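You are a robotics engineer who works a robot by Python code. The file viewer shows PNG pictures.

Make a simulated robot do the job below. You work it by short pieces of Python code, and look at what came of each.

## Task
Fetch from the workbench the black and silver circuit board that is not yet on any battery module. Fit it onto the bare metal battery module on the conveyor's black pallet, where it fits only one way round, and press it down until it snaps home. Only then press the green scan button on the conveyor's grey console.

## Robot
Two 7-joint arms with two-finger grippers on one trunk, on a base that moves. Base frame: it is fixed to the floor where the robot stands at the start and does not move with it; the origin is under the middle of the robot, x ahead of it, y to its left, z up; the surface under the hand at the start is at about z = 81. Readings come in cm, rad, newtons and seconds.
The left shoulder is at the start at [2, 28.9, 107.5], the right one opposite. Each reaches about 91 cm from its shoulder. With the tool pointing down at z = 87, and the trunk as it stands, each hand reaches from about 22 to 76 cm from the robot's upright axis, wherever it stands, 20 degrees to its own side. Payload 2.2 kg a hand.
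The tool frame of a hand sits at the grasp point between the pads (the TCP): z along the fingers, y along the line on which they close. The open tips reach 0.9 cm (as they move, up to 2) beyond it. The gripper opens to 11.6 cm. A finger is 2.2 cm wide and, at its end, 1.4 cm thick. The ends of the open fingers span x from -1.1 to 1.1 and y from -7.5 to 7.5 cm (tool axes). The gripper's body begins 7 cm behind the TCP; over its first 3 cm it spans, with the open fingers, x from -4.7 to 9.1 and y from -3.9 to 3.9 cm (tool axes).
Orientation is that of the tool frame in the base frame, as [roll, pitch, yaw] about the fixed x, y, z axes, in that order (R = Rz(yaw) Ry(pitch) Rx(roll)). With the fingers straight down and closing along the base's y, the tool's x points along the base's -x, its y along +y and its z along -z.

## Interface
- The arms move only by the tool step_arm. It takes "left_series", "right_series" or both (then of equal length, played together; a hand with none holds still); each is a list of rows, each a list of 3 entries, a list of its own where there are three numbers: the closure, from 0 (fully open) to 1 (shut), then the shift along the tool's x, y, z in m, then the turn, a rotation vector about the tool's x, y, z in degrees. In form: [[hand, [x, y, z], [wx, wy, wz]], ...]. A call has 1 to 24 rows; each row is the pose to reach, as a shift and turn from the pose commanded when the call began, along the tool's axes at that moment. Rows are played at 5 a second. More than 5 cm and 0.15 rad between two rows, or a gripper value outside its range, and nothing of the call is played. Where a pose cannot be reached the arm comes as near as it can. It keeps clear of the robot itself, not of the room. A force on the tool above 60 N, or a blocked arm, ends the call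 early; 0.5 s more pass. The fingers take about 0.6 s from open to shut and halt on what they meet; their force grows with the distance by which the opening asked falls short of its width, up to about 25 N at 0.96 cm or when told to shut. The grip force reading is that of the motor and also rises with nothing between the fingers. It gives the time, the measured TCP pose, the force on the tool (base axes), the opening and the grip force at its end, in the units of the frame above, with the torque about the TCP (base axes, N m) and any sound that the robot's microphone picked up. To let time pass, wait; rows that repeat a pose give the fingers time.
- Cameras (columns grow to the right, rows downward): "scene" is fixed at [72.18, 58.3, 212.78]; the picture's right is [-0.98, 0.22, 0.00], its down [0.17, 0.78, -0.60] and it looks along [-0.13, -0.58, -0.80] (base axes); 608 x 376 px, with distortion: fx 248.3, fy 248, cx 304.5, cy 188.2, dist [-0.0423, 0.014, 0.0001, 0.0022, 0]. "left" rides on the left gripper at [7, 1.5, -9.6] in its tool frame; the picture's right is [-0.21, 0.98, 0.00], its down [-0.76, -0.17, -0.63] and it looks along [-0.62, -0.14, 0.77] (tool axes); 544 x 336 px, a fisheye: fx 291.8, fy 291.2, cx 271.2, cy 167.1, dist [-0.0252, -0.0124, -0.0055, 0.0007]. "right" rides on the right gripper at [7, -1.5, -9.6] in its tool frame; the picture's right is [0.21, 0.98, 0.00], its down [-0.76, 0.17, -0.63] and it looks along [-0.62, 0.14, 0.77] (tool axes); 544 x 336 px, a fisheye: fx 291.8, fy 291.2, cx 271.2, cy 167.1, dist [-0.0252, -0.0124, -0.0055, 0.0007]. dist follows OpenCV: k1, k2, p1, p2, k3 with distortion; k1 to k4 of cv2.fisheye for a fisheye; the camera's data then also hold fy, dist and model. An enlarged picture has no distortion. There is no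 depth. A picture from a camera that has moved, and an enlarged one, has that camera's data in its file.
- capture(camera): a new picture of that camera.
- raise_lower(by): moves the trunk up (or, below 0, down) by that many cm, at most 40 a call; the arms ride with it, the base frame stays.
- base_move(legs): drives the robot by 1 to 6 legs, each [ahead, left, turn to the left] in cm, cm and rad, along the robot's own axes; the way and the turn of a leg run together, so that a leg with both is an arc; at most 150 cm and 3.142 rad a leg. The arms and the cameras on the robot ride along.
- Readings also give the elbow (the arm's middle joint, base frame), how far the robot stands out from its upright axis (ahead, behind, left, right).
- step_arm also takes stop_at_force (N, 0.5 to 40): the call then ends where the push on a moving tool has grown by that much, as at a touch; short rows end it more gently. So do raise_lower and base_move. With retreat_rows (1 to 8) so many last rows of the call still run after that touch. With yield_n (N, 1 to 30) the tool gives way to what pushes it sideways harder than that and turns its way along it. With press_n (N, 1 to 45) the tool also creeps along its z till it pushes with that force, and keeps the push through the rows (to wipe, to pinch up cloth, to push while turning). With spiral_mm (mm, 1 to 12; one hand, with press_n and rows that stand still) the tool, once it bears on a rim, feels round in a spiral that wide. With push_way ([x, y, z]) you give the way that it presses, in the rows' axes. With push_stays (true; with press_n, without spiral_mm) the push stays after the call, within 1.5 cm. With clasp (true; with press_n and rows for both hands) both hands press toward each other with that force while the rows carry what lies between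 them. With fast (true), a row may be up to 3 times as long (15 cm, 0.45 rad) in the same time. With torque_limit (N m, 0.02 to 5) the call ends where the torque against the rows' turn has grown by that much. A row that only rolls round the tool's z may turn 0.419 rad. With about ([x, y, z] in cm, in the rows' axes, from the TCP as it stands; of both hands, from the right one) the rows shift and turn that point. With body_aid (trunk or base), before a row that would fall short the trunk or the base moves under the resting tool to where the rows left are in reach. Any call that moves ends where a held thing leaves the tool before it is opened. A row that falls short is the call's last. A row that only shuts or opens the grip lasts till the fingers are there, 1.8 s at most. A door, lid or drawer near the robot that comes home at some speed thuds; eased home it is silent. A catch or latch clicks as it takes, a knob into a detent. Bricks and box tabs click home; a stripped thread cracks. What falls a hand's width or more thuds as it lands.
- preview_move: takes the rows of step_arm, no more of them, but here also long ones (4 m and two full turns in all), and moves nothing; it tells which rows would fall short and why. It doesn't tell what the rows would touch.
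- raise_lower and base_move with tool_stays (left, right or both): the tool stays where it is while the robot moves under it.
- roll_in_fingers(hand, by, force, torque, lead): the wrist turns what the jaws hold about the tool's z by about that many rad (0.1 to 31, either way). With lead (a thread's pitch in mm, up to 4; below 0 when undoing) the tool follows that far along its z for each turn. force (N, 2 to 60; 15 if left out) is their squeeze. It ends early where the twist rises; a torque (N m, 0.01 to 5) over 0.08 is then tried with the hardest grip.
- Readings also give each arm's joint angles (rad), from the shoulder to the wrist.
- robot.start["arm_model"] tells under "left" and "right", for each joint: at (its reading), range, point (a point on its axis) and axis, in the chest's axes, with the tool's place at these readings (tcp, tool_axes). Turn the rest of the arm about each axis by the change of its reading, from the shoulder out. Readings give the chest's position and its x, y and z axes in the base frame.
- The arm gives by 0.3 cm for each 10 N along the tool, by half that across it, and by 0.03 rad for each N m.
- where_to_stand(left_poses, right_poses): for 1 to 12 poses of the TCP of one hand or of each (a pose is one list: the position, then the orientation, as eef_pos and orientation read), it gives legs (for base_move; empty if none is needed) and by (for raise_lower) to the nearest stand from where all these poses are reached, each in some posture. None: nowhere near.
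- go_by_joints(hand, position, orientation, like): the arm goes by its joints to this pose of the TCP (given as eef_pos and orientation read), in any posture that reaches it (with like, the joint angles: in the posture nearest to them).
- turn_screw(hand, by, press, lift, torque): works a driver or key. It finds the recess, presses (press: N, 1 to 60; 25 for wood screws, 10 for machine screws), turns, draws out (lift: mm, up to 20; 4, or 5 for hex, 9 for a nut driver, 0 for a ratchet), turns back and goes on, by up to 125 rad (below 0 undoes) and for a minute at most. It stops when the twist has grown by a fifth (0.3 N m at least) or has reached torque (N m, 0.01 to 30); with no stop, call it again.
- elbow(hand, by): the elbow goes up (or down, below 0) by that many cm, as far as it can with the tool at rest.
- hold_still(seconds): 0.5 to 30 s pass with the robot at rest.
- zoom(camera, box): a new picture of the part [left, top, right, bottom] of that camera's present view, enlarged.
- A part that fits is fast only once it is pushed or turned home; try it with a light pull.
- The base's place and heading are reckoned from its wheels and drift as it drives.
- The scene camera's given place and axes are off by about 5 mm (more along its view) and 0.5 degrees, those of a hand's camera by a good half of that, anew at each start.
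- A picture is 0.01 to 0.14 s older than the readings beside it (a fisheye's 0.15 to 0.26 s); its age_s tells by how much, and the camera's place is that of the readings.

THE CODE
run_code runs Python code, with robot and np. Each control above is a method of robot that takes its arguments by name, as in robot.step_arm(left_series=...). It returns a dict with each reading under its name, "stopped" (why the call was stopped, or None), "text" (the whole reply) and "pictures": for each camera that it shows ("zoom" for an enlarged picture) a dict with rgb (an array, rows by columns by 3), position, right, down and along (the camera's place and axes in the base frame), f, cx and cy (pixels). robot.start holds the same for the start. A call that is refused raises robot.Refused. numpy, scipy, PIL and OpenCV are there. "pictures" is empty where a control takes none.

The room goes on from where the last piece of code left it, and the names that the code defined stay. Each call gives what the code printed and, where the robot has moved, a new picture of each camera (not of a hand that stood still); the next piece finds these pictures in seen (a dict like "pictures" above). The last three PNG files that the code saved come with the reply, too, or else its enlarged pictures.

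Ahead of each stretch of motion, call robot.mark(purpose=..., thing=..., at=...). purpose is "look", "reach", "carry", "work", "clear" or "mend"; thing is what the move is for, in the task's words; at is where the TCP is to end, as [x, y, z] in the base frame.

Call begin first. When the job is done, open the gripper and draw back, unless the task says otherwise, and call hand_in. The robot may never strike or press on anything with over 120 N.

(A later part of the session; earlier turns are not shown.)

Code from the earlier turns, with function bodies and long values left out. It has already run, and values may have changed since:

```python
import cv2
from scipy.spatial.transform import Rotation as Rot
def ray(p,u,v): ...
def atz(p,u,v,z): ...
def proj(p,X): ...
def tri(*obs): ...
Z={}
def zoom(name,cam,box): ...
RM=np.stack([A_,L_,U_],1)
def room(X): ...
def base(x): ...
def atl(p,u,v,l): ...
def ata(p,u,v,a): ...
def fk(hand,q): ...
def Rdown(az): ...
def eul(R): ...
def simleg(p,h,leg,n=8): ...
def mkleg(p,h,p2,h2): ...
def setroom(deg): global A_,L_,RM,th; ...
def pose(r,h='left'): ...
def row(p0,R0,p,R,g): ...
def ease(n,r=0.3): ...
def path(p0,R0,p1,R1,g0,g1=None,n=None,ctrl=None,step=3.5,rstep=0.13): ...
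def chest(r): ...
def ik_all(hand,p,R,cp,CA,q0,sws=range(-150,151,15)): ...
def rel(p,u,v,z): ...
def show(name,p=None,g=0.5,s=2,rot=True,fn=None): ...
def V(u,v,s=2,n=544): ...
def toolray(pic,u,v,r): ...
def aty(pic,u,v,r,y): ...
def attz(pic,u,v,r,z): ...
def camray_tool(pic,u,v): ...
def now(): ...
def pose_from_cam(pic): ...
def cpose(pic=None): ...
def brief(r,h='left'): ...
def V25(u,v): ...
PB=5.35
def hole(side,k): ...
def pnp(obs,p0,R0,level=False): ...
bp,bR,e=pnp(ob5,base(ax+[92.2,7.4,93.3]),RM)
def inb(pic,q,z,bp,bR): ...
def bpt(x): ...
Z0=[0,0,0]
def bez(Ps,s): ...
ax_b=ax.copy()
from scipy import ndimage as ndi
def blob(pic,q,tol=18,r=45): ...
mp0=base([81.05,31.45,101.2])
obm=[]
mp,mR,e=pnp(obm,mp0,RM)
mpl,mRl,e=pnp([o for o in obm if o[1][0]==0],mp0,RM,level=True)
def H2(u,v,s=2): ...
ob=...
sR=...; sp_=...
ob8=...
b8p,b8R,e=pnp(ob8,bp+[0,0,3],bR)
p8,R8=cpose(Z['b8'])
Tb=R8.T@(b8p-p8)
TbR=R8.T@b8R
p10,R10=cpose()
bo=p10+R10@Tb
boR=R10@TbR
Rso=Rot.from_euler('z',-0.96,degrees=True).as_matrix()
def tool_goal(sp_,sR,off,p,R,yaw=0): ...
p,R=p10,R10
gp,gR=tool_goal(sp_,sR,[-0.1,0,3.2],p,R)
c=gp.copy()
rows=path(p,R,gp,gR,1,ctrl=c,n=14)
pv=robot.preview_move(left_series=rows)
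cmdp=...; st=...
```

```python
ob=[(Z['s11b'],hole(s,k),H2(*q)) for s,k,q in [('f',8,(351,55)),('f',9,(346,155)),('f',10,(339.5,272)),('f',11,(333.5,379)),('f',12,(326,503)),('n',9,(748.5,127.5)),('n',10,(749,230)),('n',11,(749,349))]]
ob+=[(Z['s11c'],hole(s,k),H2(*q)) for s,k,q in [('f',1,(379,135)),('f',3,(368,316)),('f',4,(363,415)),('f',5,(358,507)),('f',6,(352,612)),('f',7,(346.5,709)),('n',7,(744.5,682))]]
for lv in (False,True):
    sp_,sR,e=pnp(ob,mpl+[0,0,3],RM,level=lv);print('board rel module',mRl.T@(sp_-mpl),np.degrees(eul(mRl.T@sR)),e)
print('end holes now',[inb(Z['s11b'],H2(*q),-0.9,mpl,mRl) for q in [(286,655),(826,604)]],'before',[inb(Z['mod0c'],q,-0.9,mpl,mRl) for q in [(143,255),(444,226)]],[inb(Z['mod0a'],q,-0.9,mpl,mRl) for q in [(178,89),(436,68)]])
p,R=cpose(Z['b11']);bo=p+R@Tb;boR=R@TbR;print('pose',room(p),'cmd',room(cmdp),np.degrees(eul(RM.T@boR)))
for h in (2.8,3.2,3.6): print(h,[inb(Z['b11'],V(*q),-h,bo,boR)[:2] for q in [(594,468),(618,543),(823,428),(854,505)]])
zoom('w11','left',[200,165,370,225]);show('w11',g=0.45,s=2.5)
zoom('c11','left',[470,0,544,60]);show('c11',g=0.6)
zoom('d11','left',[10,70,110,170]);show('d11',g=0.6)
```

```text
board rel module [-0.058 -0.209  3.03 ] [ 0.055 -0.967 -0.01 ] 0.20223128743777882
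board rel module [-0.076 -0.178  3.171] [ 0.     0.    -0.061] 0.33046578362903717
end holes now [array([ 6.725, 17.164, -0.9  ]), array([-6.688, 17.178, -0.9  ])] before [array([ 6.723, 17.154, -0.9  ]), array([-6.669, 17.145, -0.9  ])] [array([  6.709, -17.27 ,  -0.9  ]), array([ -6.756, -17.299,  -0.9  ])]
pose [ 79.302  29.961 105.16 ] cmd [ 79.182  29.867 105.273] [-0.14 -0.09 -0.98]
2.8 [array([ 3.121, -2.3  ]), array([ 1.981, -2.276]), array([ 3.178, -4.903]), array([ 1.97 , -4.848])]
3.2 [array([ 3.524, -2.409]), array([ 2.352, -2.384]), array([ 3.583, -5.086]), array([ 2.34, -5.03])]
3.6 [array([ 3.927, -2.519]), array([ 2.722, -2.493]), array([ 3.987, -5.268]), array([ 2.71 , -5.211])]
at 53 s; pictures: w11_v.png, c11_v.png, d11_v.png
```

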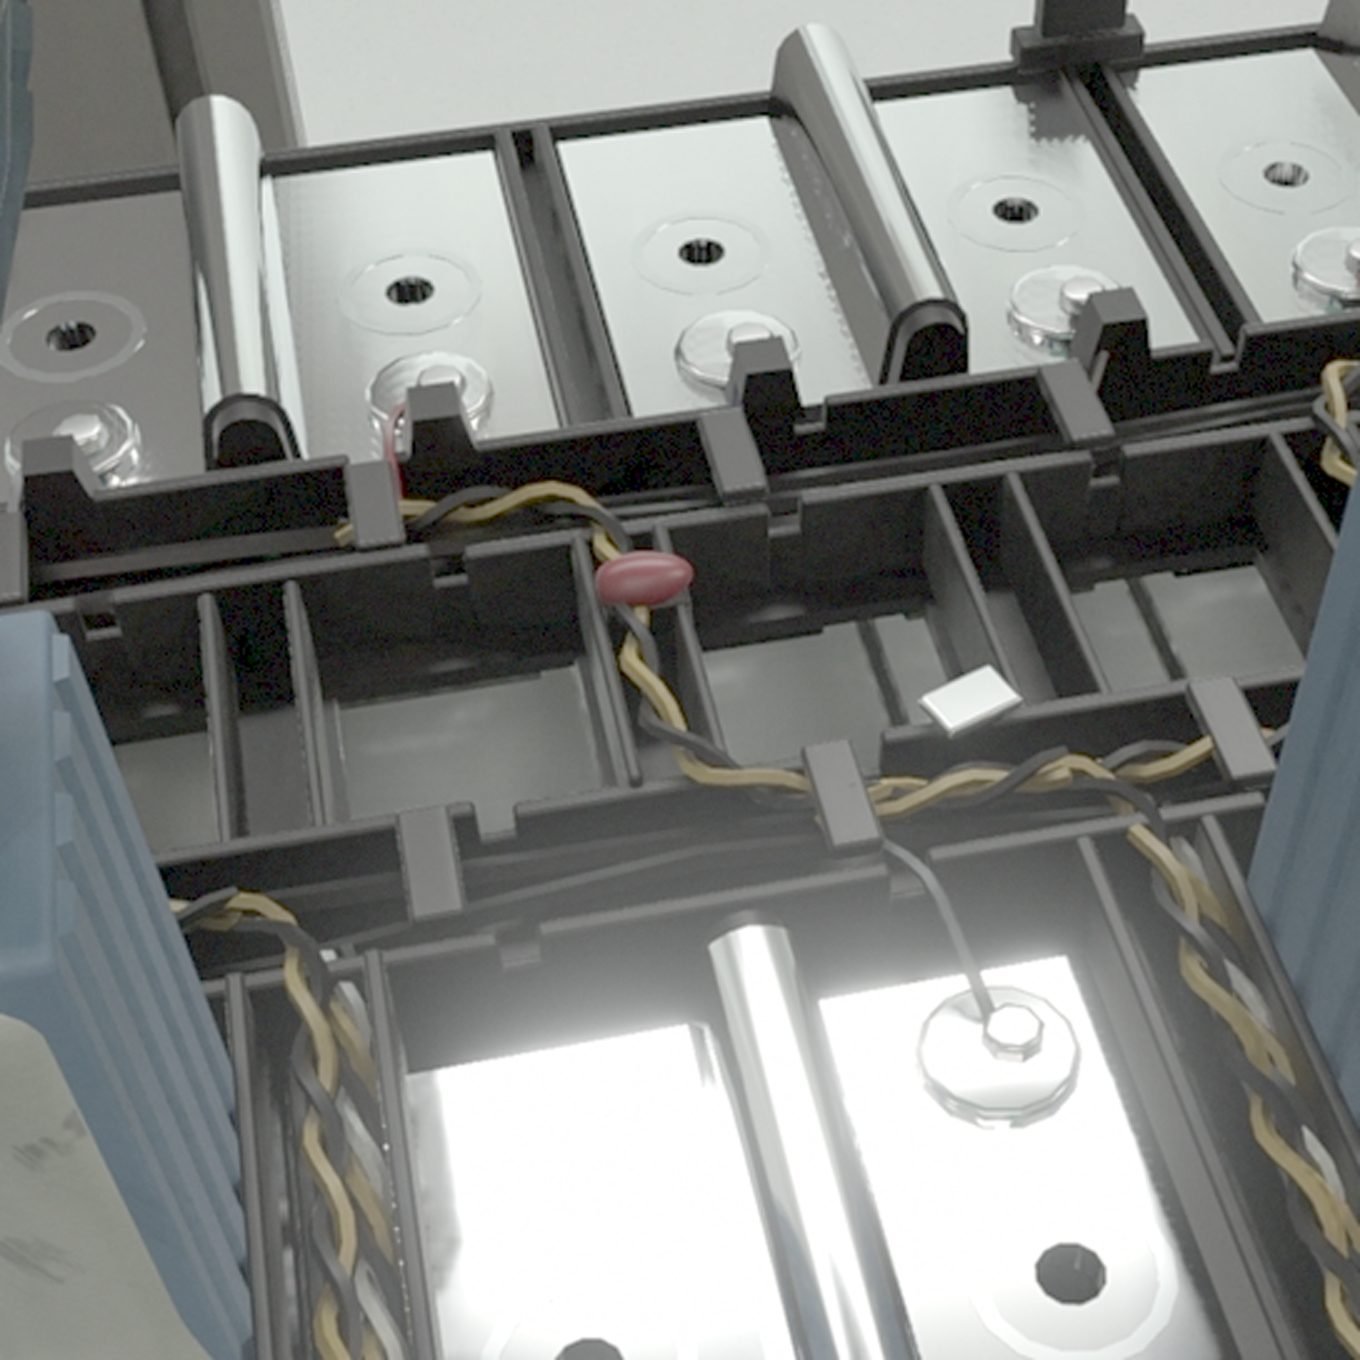

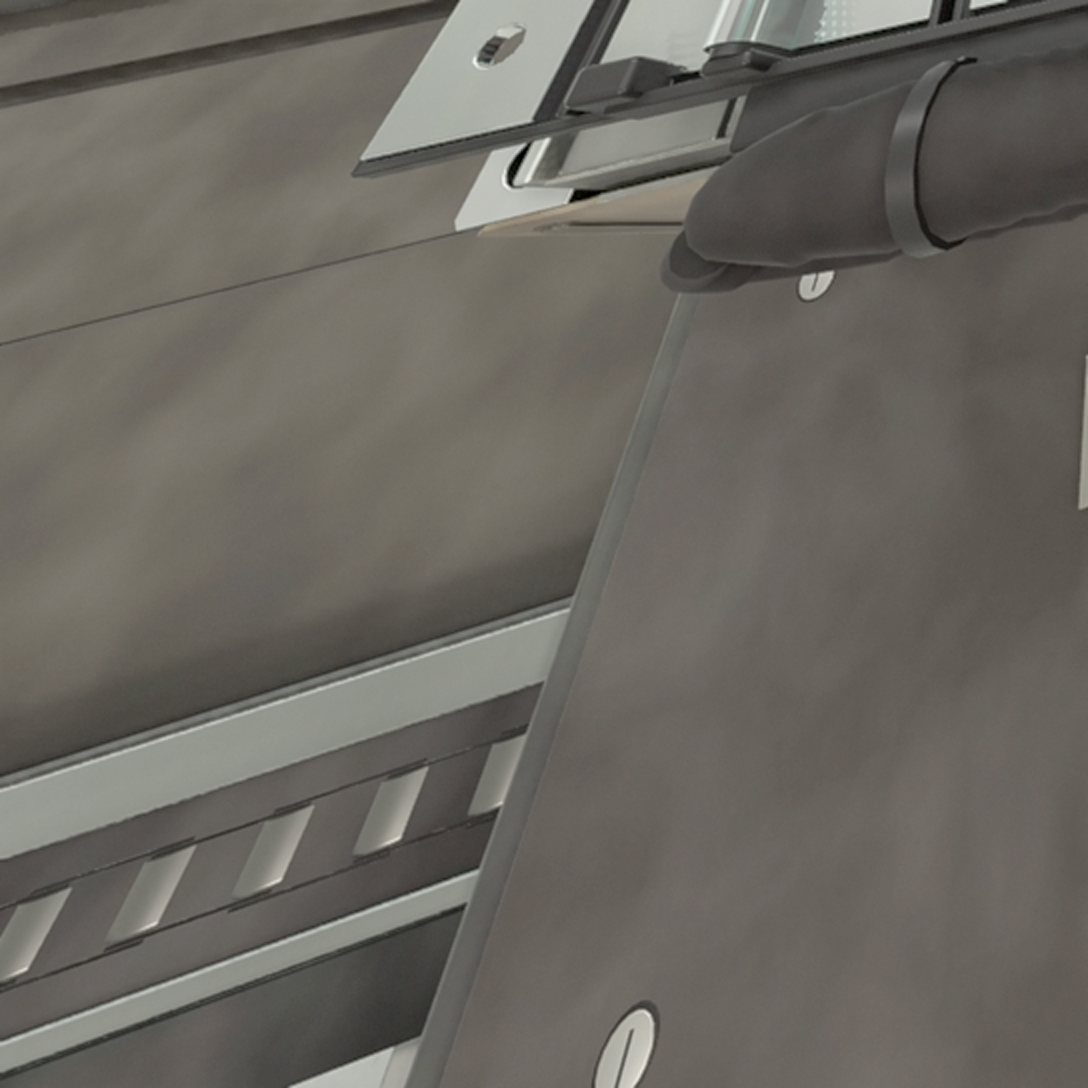

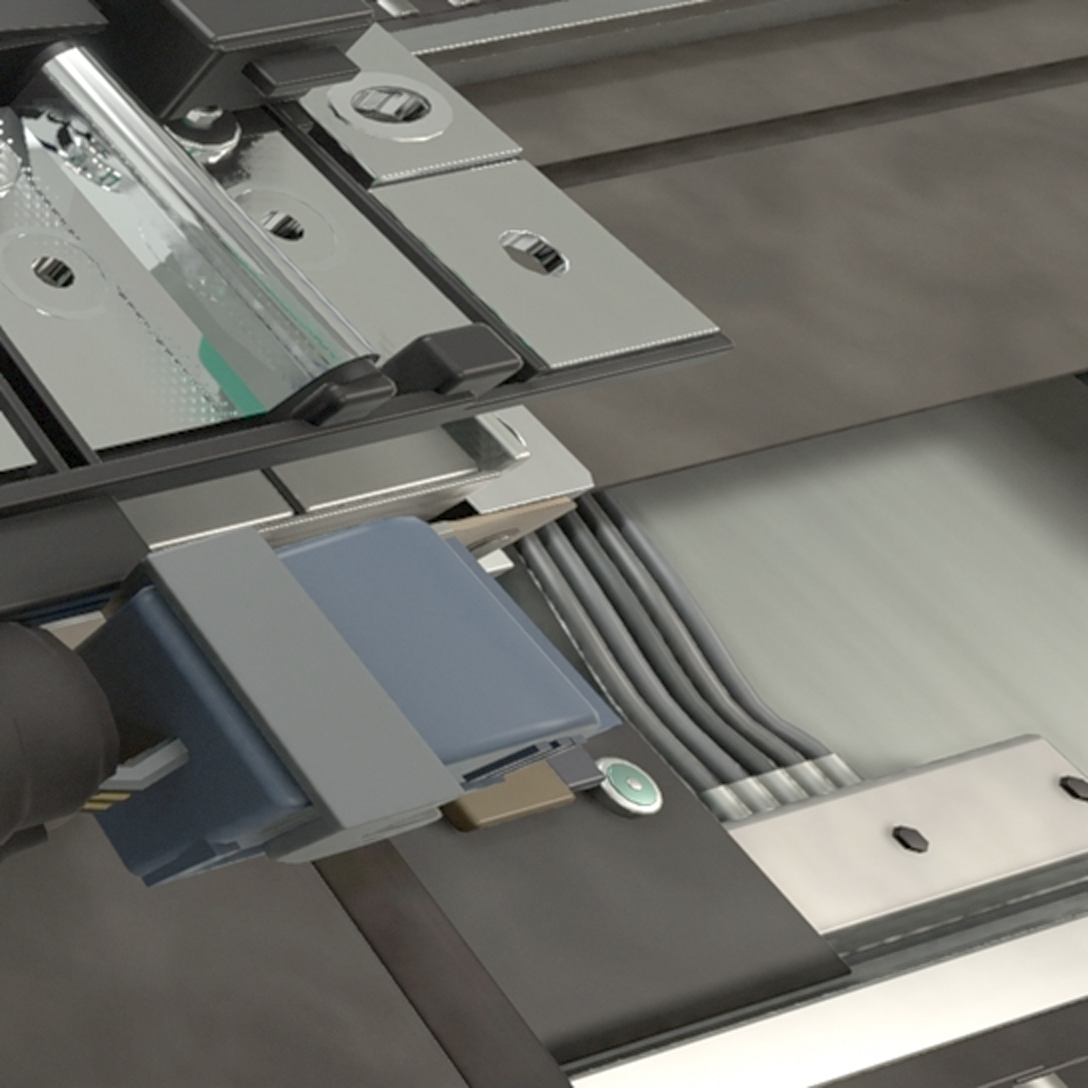

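```python
print('board corners',inb(Z['c11'],V(355,172),0.05,bo,boR),inb(Z['d11'],V(733,345),0.05,bo,boR))
print('holes',inb(Z['c11'],V(498,46),0,bo,boR),inb(Z['d11'],V(534,253),0,bo,boR),inb(Z['d11'],V(283,226),0,bo,boR),inb(Z['d11'],V(53,272),0,bo,boR))
for h in (3.0,3.2,3.4):
    print(h,'seams',inb(Z['c11'],V(720,137),-h,bo,boR)[:2],inb(Z['d11'],V(298,511),-h,bo,boR)[:2],'lip',inb(Z['c11'],V(514,183),-h+.4,bo,boR)[:2],inb(Z['d11'],V(527,457),-h+.4,bo,boR)[:2],'endplate',inb(Z['c11'],V(456,229),-h-.9,bo,boR)[:2],inb(Z['d11'],V(593,486),-h-.9,bo,boR)[:2])
print('window',inb(Z['w11'],V25(330,705),-0.3,bo,boR),inb(Z['w11'],V25(500,548),0.6,bo,boR),inb(Z['w11'],V25(560,800),0.6,bo,boR))
print('terminal frame',[inb(Z['w11'],V25(*q),-3.2,bo,boR) for q in [(820,637),(1172,580),(545,675)]])
print('terminal frame scene',[inb(Z['mod0b'],q,0,mpl,mRl) for q in [(226,86),(225,123),(223,177),(374,126),(374,167),(373,185)]])
print('cell edge scene',[inb(Z['mod0b'],q,0,mpl,mRl) for q in [(147,138),(450,114),(143,195),(451,169)]])
```

```text
board corners [-7.462 15.622  0.05 ] [ -7.51  -15.394   0.05 ]
holes [-6.062 14.724  0.   ] [ -6.076 -14.491   0.   ] [ -5.167 -12.134   0.   ] [-5.161 -9.297  0.   ]
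3.0 seams [-7.32  13.358] [ -7.28  -12.798] lip [-7.378 16.17 ] [ -7.392 -15.535] endplate [-7.564 18.142] [ -7.569 -17.596]
3.2 seams [-7.267 13.522] [ -7.227 -12.999] lip [-7.324 16.38 ] [ -7.339 -15.78 ] endplate [-7.517 18.36 ] [ -7.522 -17.848]
3.4 seams [-7.214 13.687] [ -7.173 -13.199] lip [-7.27  16.589] [ -7.285 -16.025] endplate [-7.47  18.577] [ -7.475 -18.099]
window [ 0.704  2.383 -0.3  ] [1.095 0.988 0.6  ] [-1.399  0.942  0.6  ]
terminal frame [array([ 3.527, -1.965, -3.2  ]), array([ 3.543, -5.429, -3.2  ]), array([ 3.598,  0.62 , -3.2  ])]
terminal frame scene [array([ 3.554, -2.146,  0.   ]), array([ 3.527, -0.355,  0.   ]), array([3.513, 2.195, 0.   ]), array([-3.645,  0.407,  0.   ]), array([-3.652,  2.347,  0.   ]), array([-3.607,  3.181,  0.   ])]
cell edge scene [array([7.236, 0.04 , 0.   ]), array([-7.309,  0.148,  0.   ]), array([7.257, 2.706, 0.   ]), array([-7.314,  2.756,  0.   ])]
at 53 s; pictures: none, as the robot has not moved
```

```python
def brow(d,g=1,yaw=0): # shift given in board axes (cm)
    return [g,[float(v) for v in TbR@np.array(d,float)/100],[0,0,-float(yaw)]]
dz=[0.1,0.35,0.7,1.05,1.35,1.6,1.8]+list(np.arange(1.95,3.2,0.12))
fr=[0.4,0.8]+[1]*30
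rows=[brow([0.06*f,0.24*f,-z],yaw=0.07*f) for z,f in zip(dz,fr)]
st=robot.step_arm(left_series=rows,stop_at_force=7);brief(st)
def measure(tag):
    zoom('c'+tag,'left',[470,0,544,60]);show('c'+tag,g=0.6)
    zoom('d'+tag,'left',[10,70,110,170]);show('d'+tag,g=0.6)
    zoom('s'+tag,'scene',[232,280,292,325]);show('s'+tag,g=0.6,rot=False)
    p,R=cpose(Z['c'+tag]);print('pose',room(p),np.degrees(eul(RM.T@R@TbR)))
measure('12')
```

```text
t 55.9 stopped stopped in row 14 (left hand): the force on the tool changed by as much as was asked; the commanded pose now lies on the row's line, as far along as the tool got
 pos [ 79.236  30.094 103.04 ] [3.138, -0.001, 2.988] F [1.4, -1.9, -5.0] T [-0.06, 0.06, -0.01] w 6.09 gf 24.2 q [2.587, -0.04, -0.737, 1.686, 0.443, -1.086, -0.321] elb [ 48.8  22.3 137.3]
  | left joints allow a turn about the tool's z of: [3.84, -3.84]
  | stopped in row 14 (left hand): the force on the tool changed by as much as was asked; the commanded pose now lies on the row's line, as far along as the tool got
pose [ 79.259  29.937 102.842] [-0.015 -0.056 -1.062]
at 56 s; pictures: scene, left, c12_v.png, d12_v.png, s12_v.png
```

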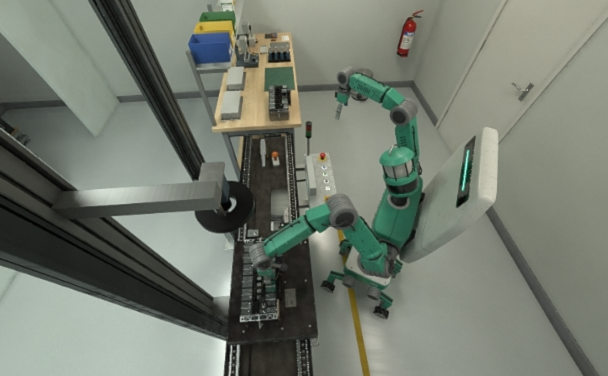

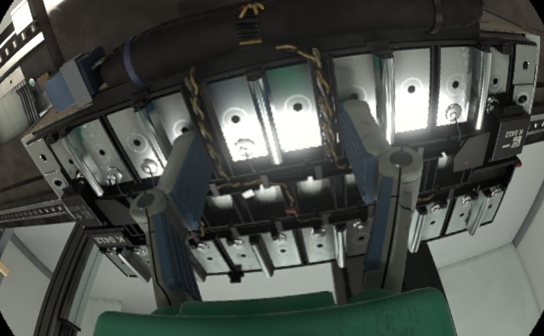

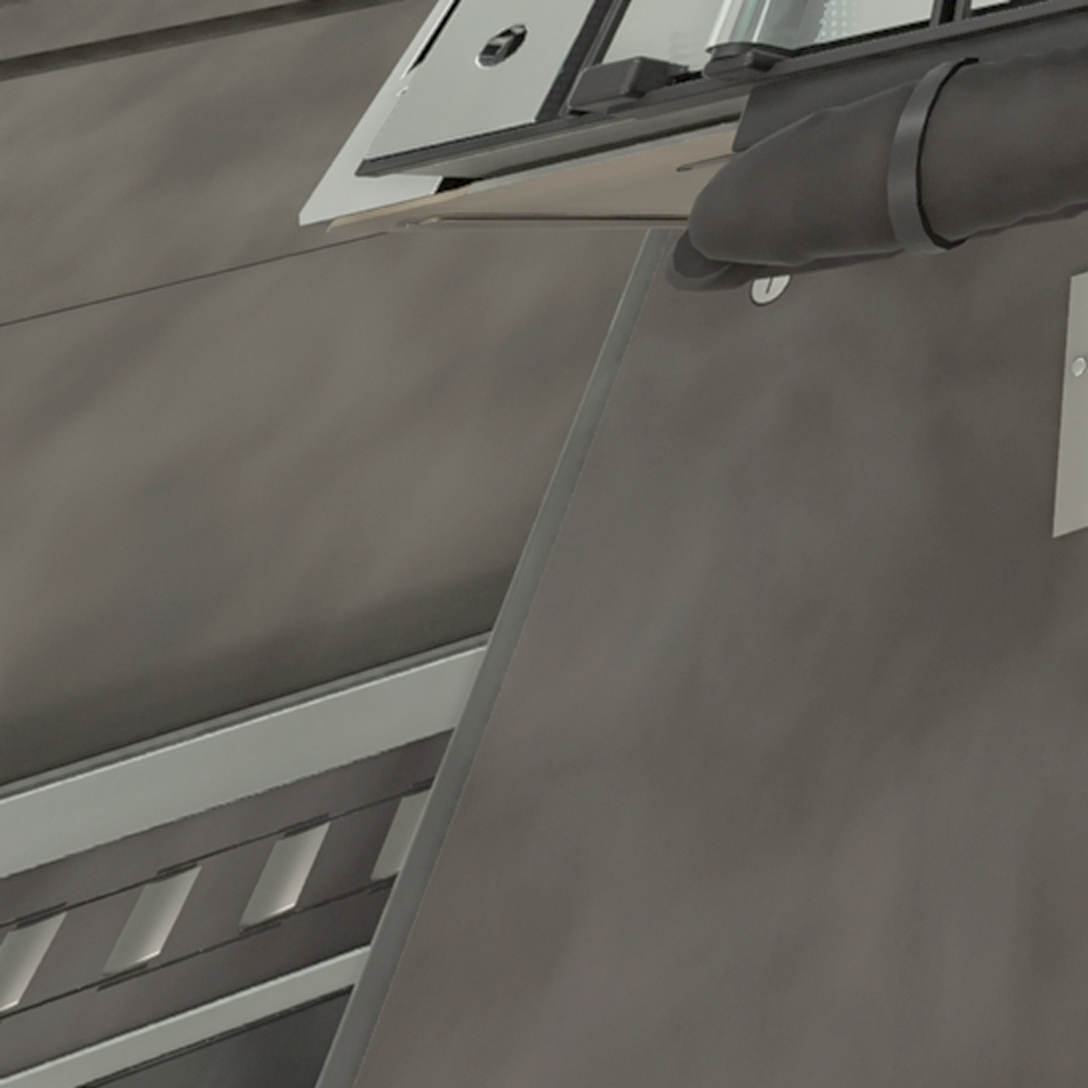

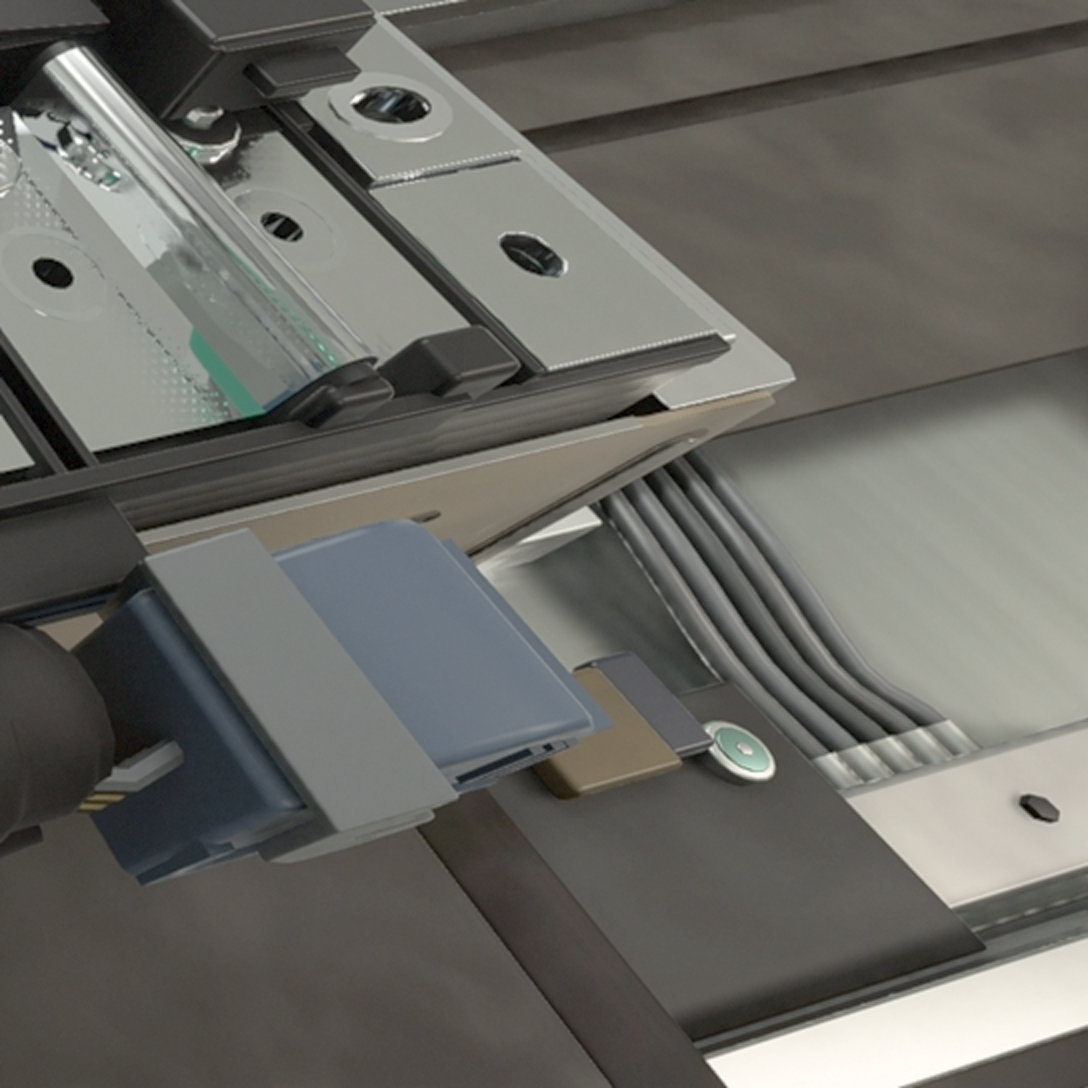

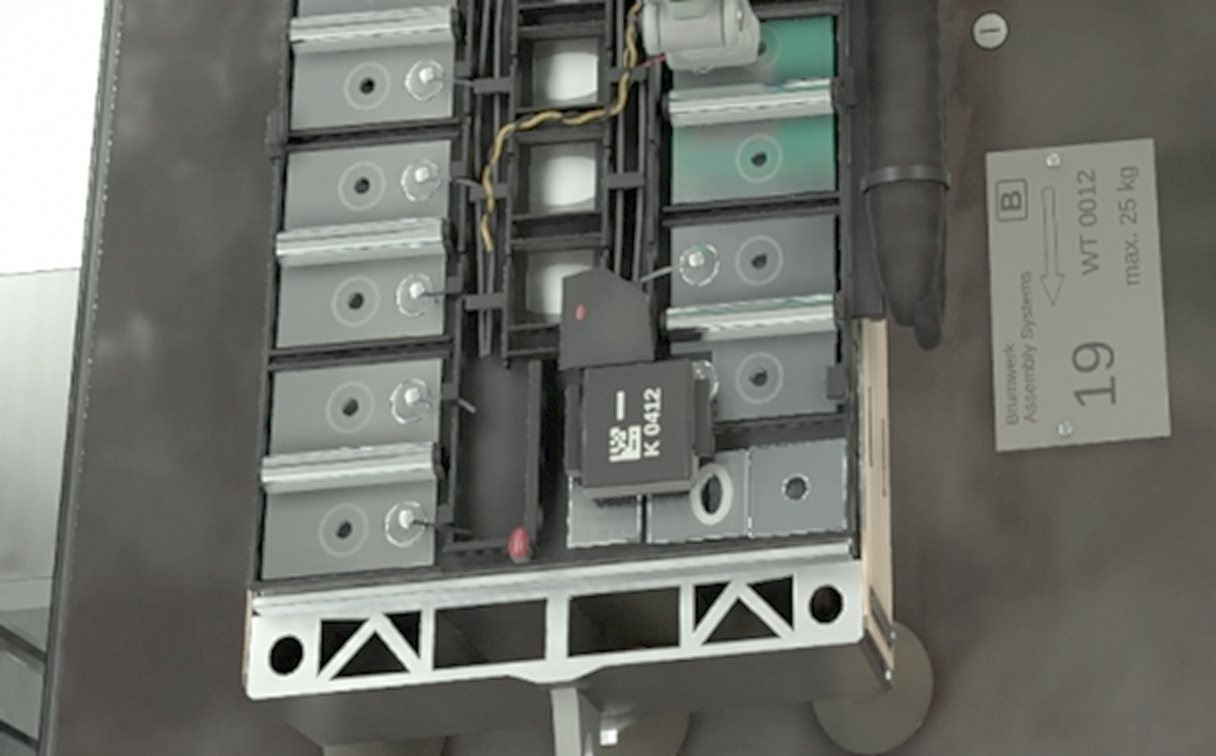

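```python
ob=[(Z['s12'],hole(s,k),H2(*q)) for s,k,q in [('f',8,(367,86)),('f',9,(362,185.5)),('f',10,(356,301)),('f',11,(350,407)),('f',12,(343,530)),('n',9,(758,159)),('n',10,(758,260)),('n',11,(758.5,377.5))]]
for h in (0.8,1.0): print(h,np.mean([(inb(o[0],o[2],h,mpl,mRl)-o[1])[:2] for o in ob],0))
p,R=cpose(Z['c12']);bo=p+R@Tb;boR=R@TbR
for h in (0.8,1.0,1.2): print(h,'endplate',inb(Z['c12'],V(300,222),-h-.9,bo,boR)[:2],inb(Z['d12'],V(794,378),-h-.9,bo,boR)[:2])
# reference seated geometry: heights along the far side (plane a = const) from the earlier zoom
setroom(-9.6)
aa=room(atz(Z['ref4'],*V(527,1052),86.3))[0];print(aa-ax_b[0])
for nm,q,da in [('rim top',(400,548),-.1),('rim bottom',(430,590),-.1),('cell top',(452,655),-.2),('plate top',(505,722),0.05)]: print(nm,ata(Z['ref6'],*V(*q),aa+da)-ax_b)
for nm,q,da in [('rim top',(578,474),-.1),('rim bottom',(660,535),-.1),('lip top',(640,556),-.1),('cell top',(703,594),-.2),('end plate',(810,698),-.1),('ep corner',(680,783),0)]: print(nm,ata(Z['ref7'],*V(*q),aa+da)-ax_b)
setroom(-7.6)
zoom('w12','left',[200,165,370,225]);show('w12',g=0.45,s=2.5)
```

```text
0.8 [-0.051 -0.01 ]
1.0 [-0.084  0.038]
0.8 endplate [-7.448 18.156] [ -7.468 -18.281]
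1.0 endplate [-7.391 18.411] [ -7.412 -18.585]
1.2 endplate [-7.335 18.665] [ -7.356 -18.889]
61.904158332389635
rim top [61.804 41.674 96.422]
rim bottom [61.804 41.577 96.019]
cell top [61.704 41.23  95.445]
plate top [61.954 40.797 94.84 ]
rim top [61.804 34.924 96.385]
rim bottom [61.804 35.049 95.885]
lip top [61.804 34.735 95.835]
cell top [61.704 35.012 95.449]
end plate [61.804 34.867 94.659]
ep corner [61.904 33.137 94.671]
at 56 s; pictures: w12_v.png
```

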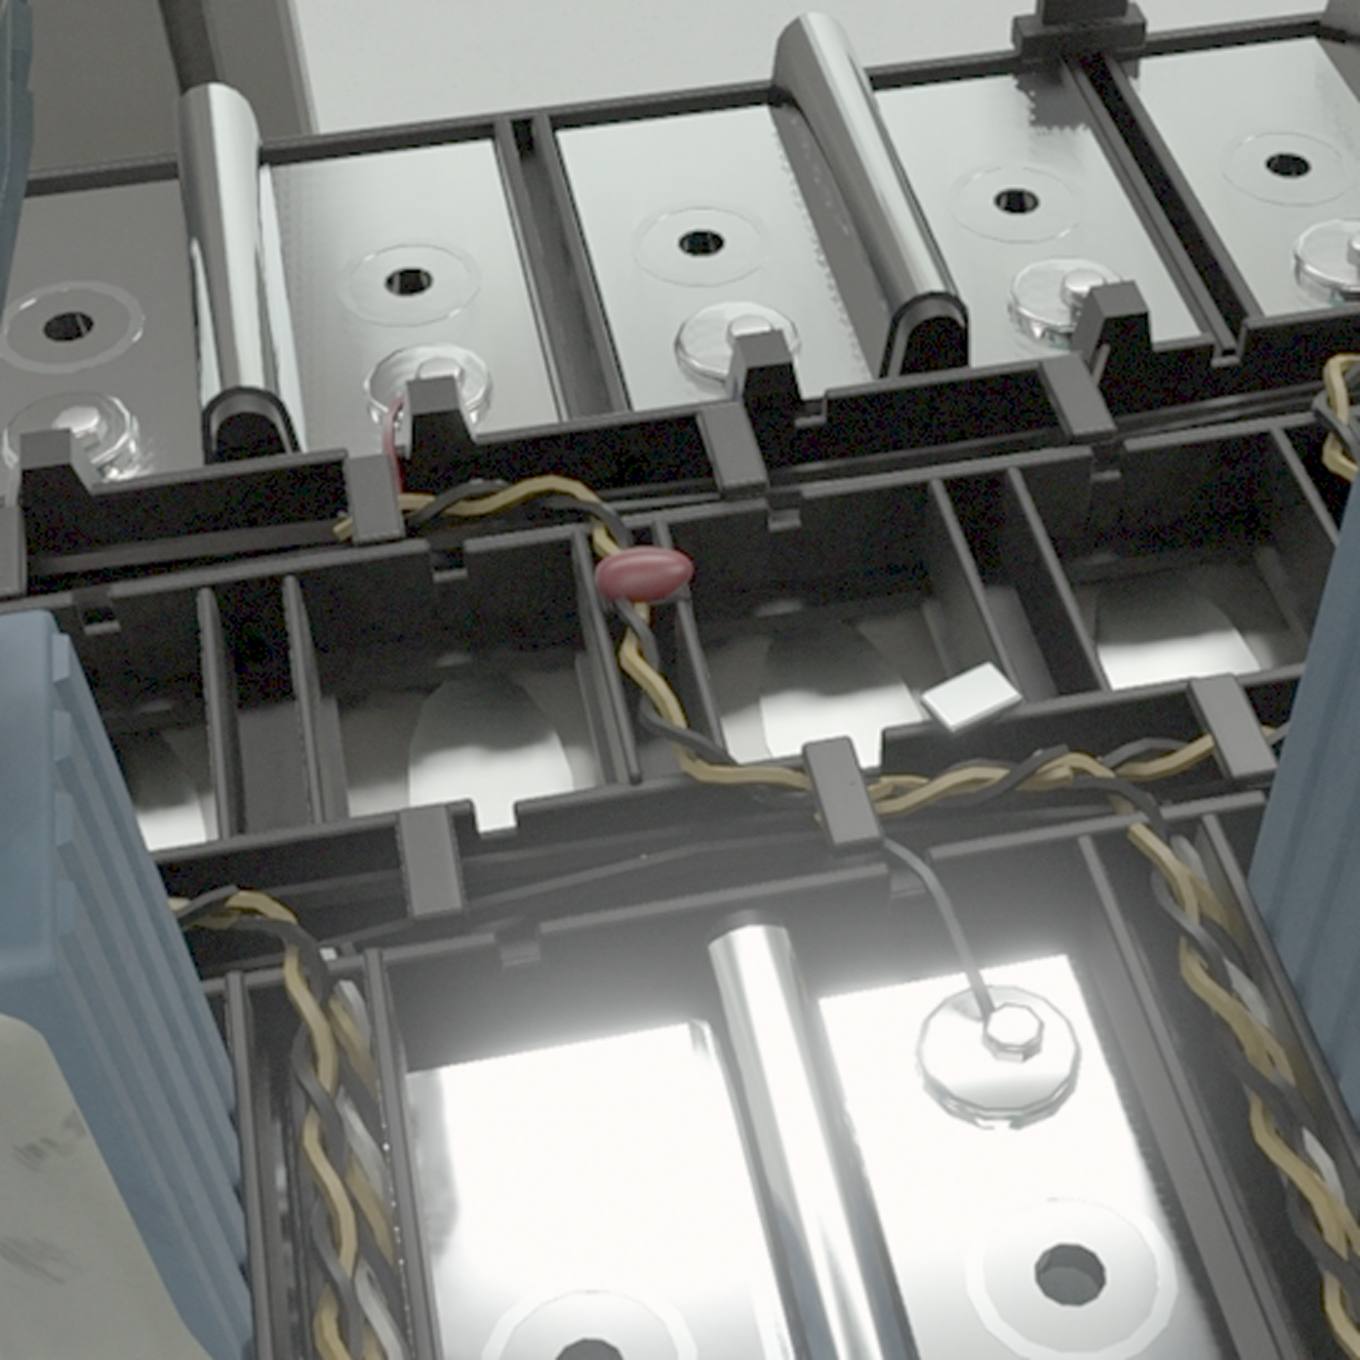

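```python
robot.mark(purpose='work',thing='press the circuit board home on the module',at=[float(v) for v in p-[0,0,0.3]])
st=robot.step_arm(left_series=[[1,Z0,Z0]]*8,press_n=28);brief(st)
measure('13')
```

```text
t 57.7 stopped None
 pos [ 79.369  30.152 102.86 ] [3.141, 0.015, 2.986] F [3.9, 2.8, 21.8] T [-0.07, -0.09, 0.03] w 6.09 gf 24.4 q [2.581, -0.033, -0.731, 1.689, 0.447, -1.063, -0.323] elb [ 49.1  22.7 137. ]
  | left_mean force: [3.51, 1.06, 16.64]
  | right_mean force: [0.07, -0.08, 0.18]
  | left joints allow a turn about the tool's z of: [3.84, -3.84]
pose [ 79.232  30.04  102.755] [ 0.006 -0.893 -0.868]
at 58 s; pictures: scene, right, c13_v.png, d13_v.png, s13_v.png
```

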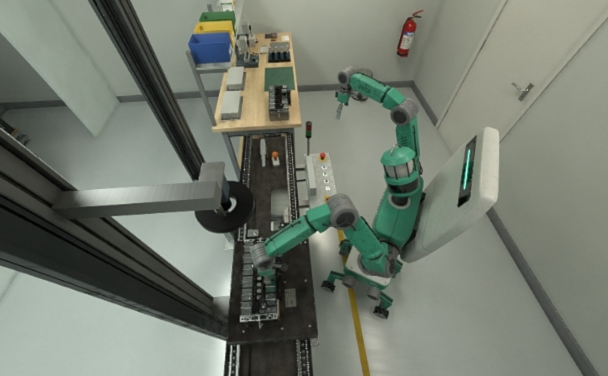

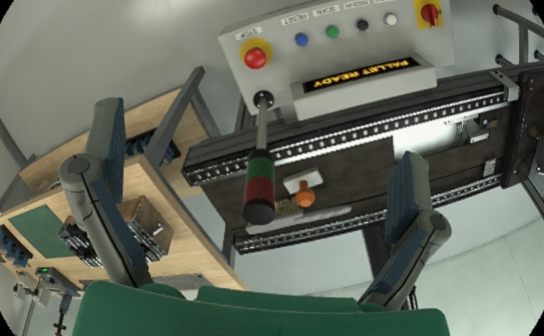

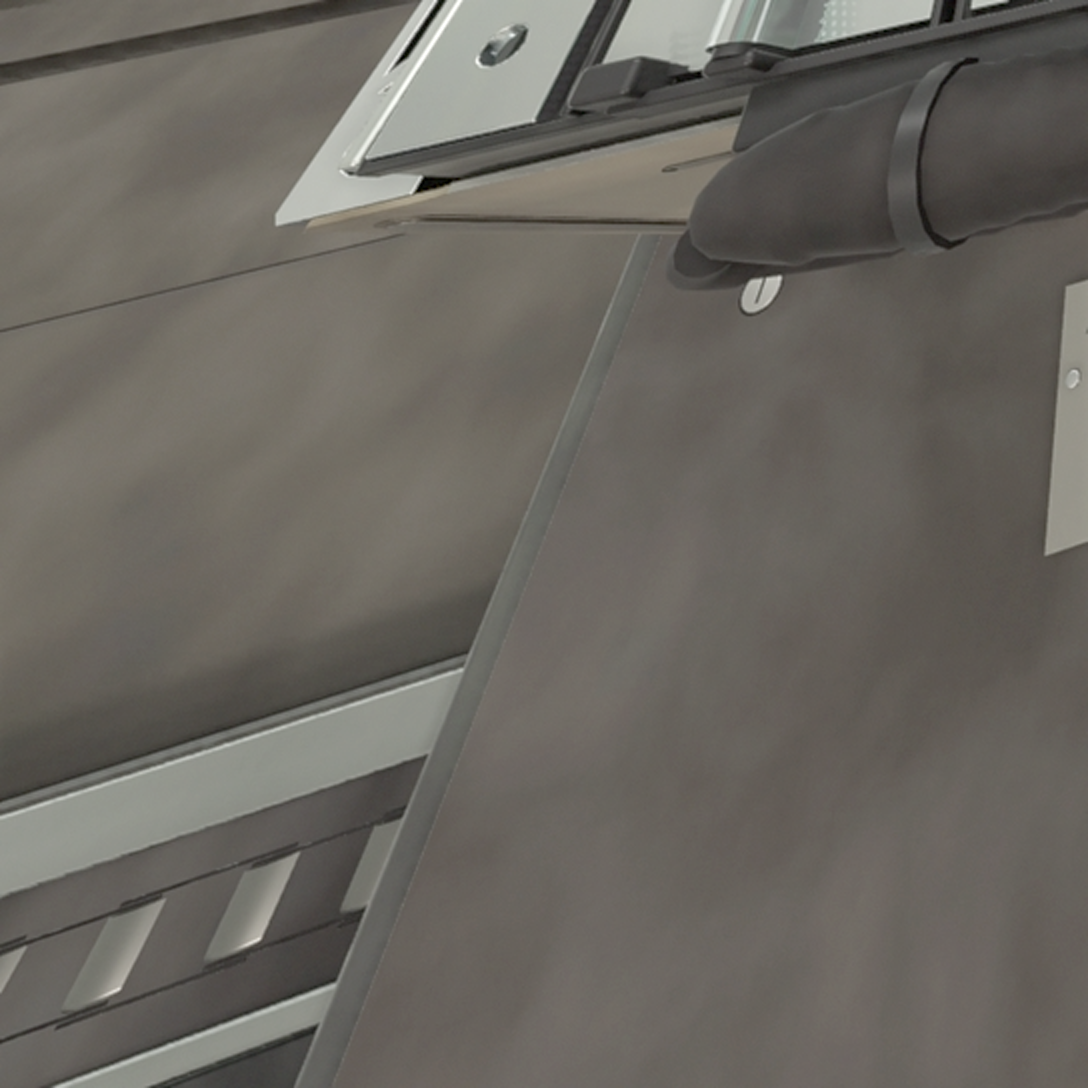

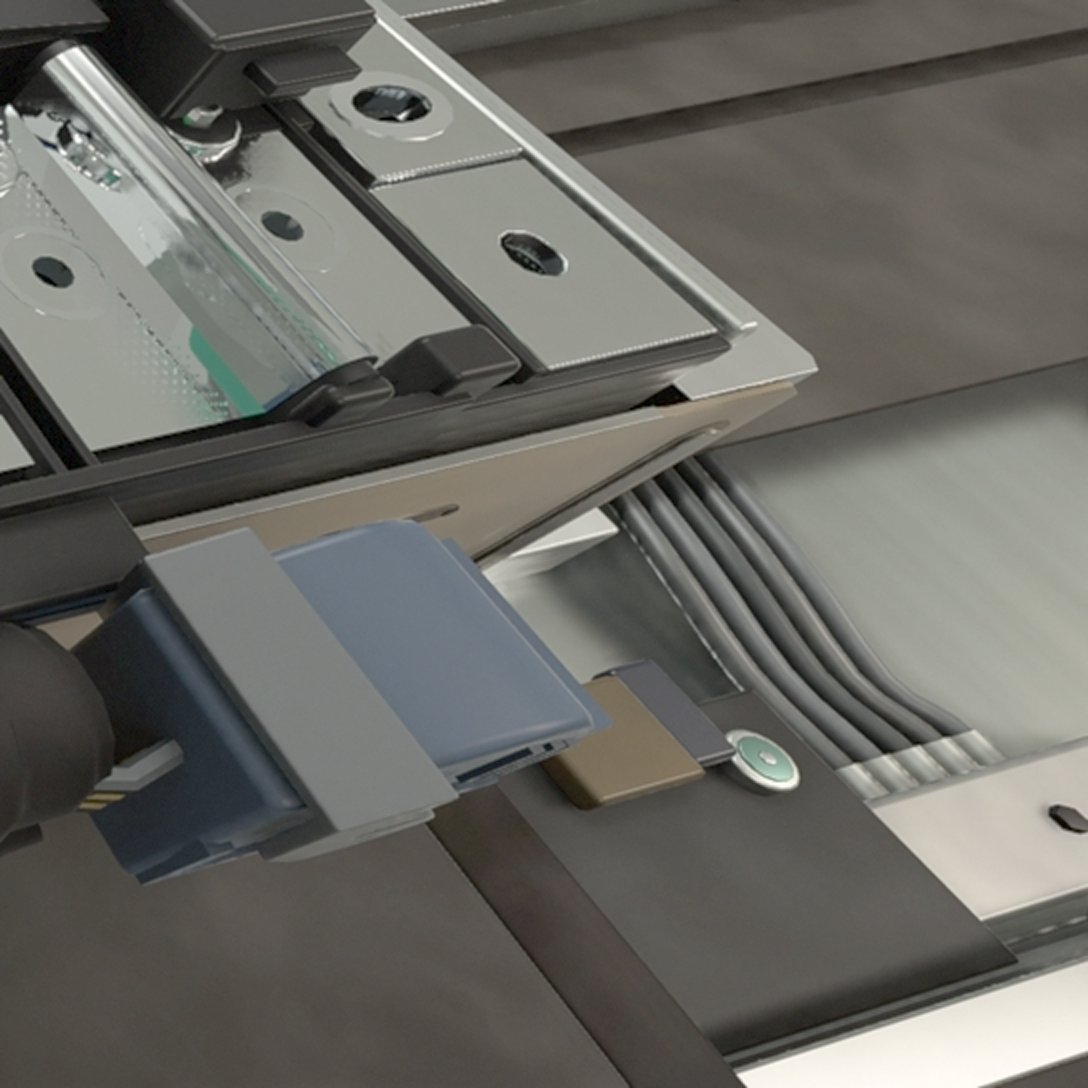

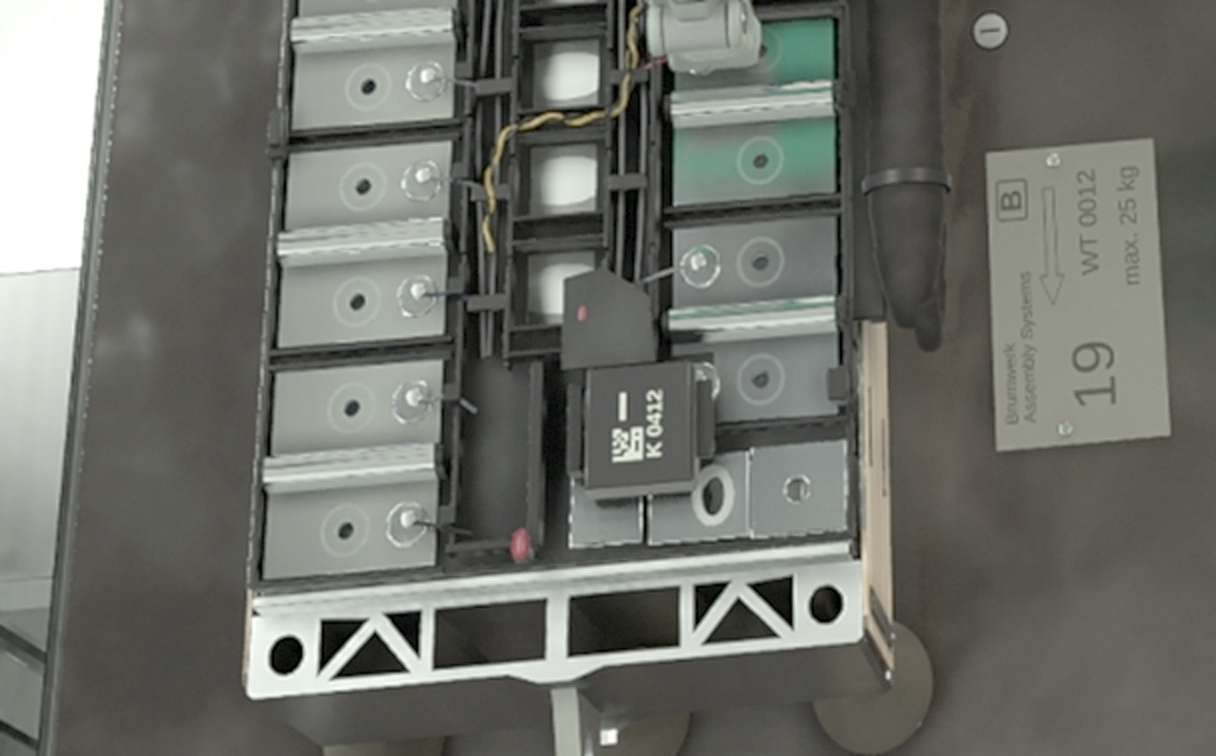

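```python
print(st['text'])
zoom('w13','left',[200,165,370,225]);show('w13',g=0.45,s=2.5)
zoom('e13','left',[455,20,544,230]);show('e13',g=0.6)
zoom('f13','left',[10,120,150,280]);show('f13',g=0.6)
```

```text
time_s: 57.7
left_eef_pos: [82.66, 19.39, 102.86]
left_orientation: [3.141, 0.015, 2.986]
left_wrist_force: [3.9, 2.8, 21.8]
left_mean force: [3.51, 1.06, 16.64]
left_ft_torque: [-0.07, -0.09, 0.03]
left_grip_width: 6.09
left_grip_force: 24.4
left_joint angles: [2.581, -0.033, -0.731, 1.689, 0.447, -1.063, -0.323]
left_elbow: [51.67, 15.97, 137.01]
right_eef_pos: [26.35, -53.49, 125.61]
right_orientation: [3.14, -0.003, 2.447]
right_wrist_force: [-0.2, -0.2, 0.9]
right_mean force: [0.07, -0.08, 0.18]
right_ft_torque: [0.01, -0.01, 0.02]
right_grip_width: 11.43
right_grip_force: 0.1
right_joint angles: [2.833, 0.04, -0.26, 1.189, 0.044, -1.642, -0.257]
right_elbow: [7.07, -26.25, 140.93]
left joints allow a turn about the tool's z of: [3.84, -3.84]
trunk travel left (down, up): [-21.8, 27.2]
robot x, y, heading: [14.3, 7.83, -0.697]
stands out: [53.1, 30.4, 57.8, 47.1]
chest position: [14.58, 7.62, 107.36]
chest axes: [[0.7687, -0.6397, -0.0017], [0.6397, 0.7687, 0.0014], [0.0004, -0.0022, 1.0]]
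at 58 s; pictures: w13_v.png, e13_v.png, f13_v.png
```

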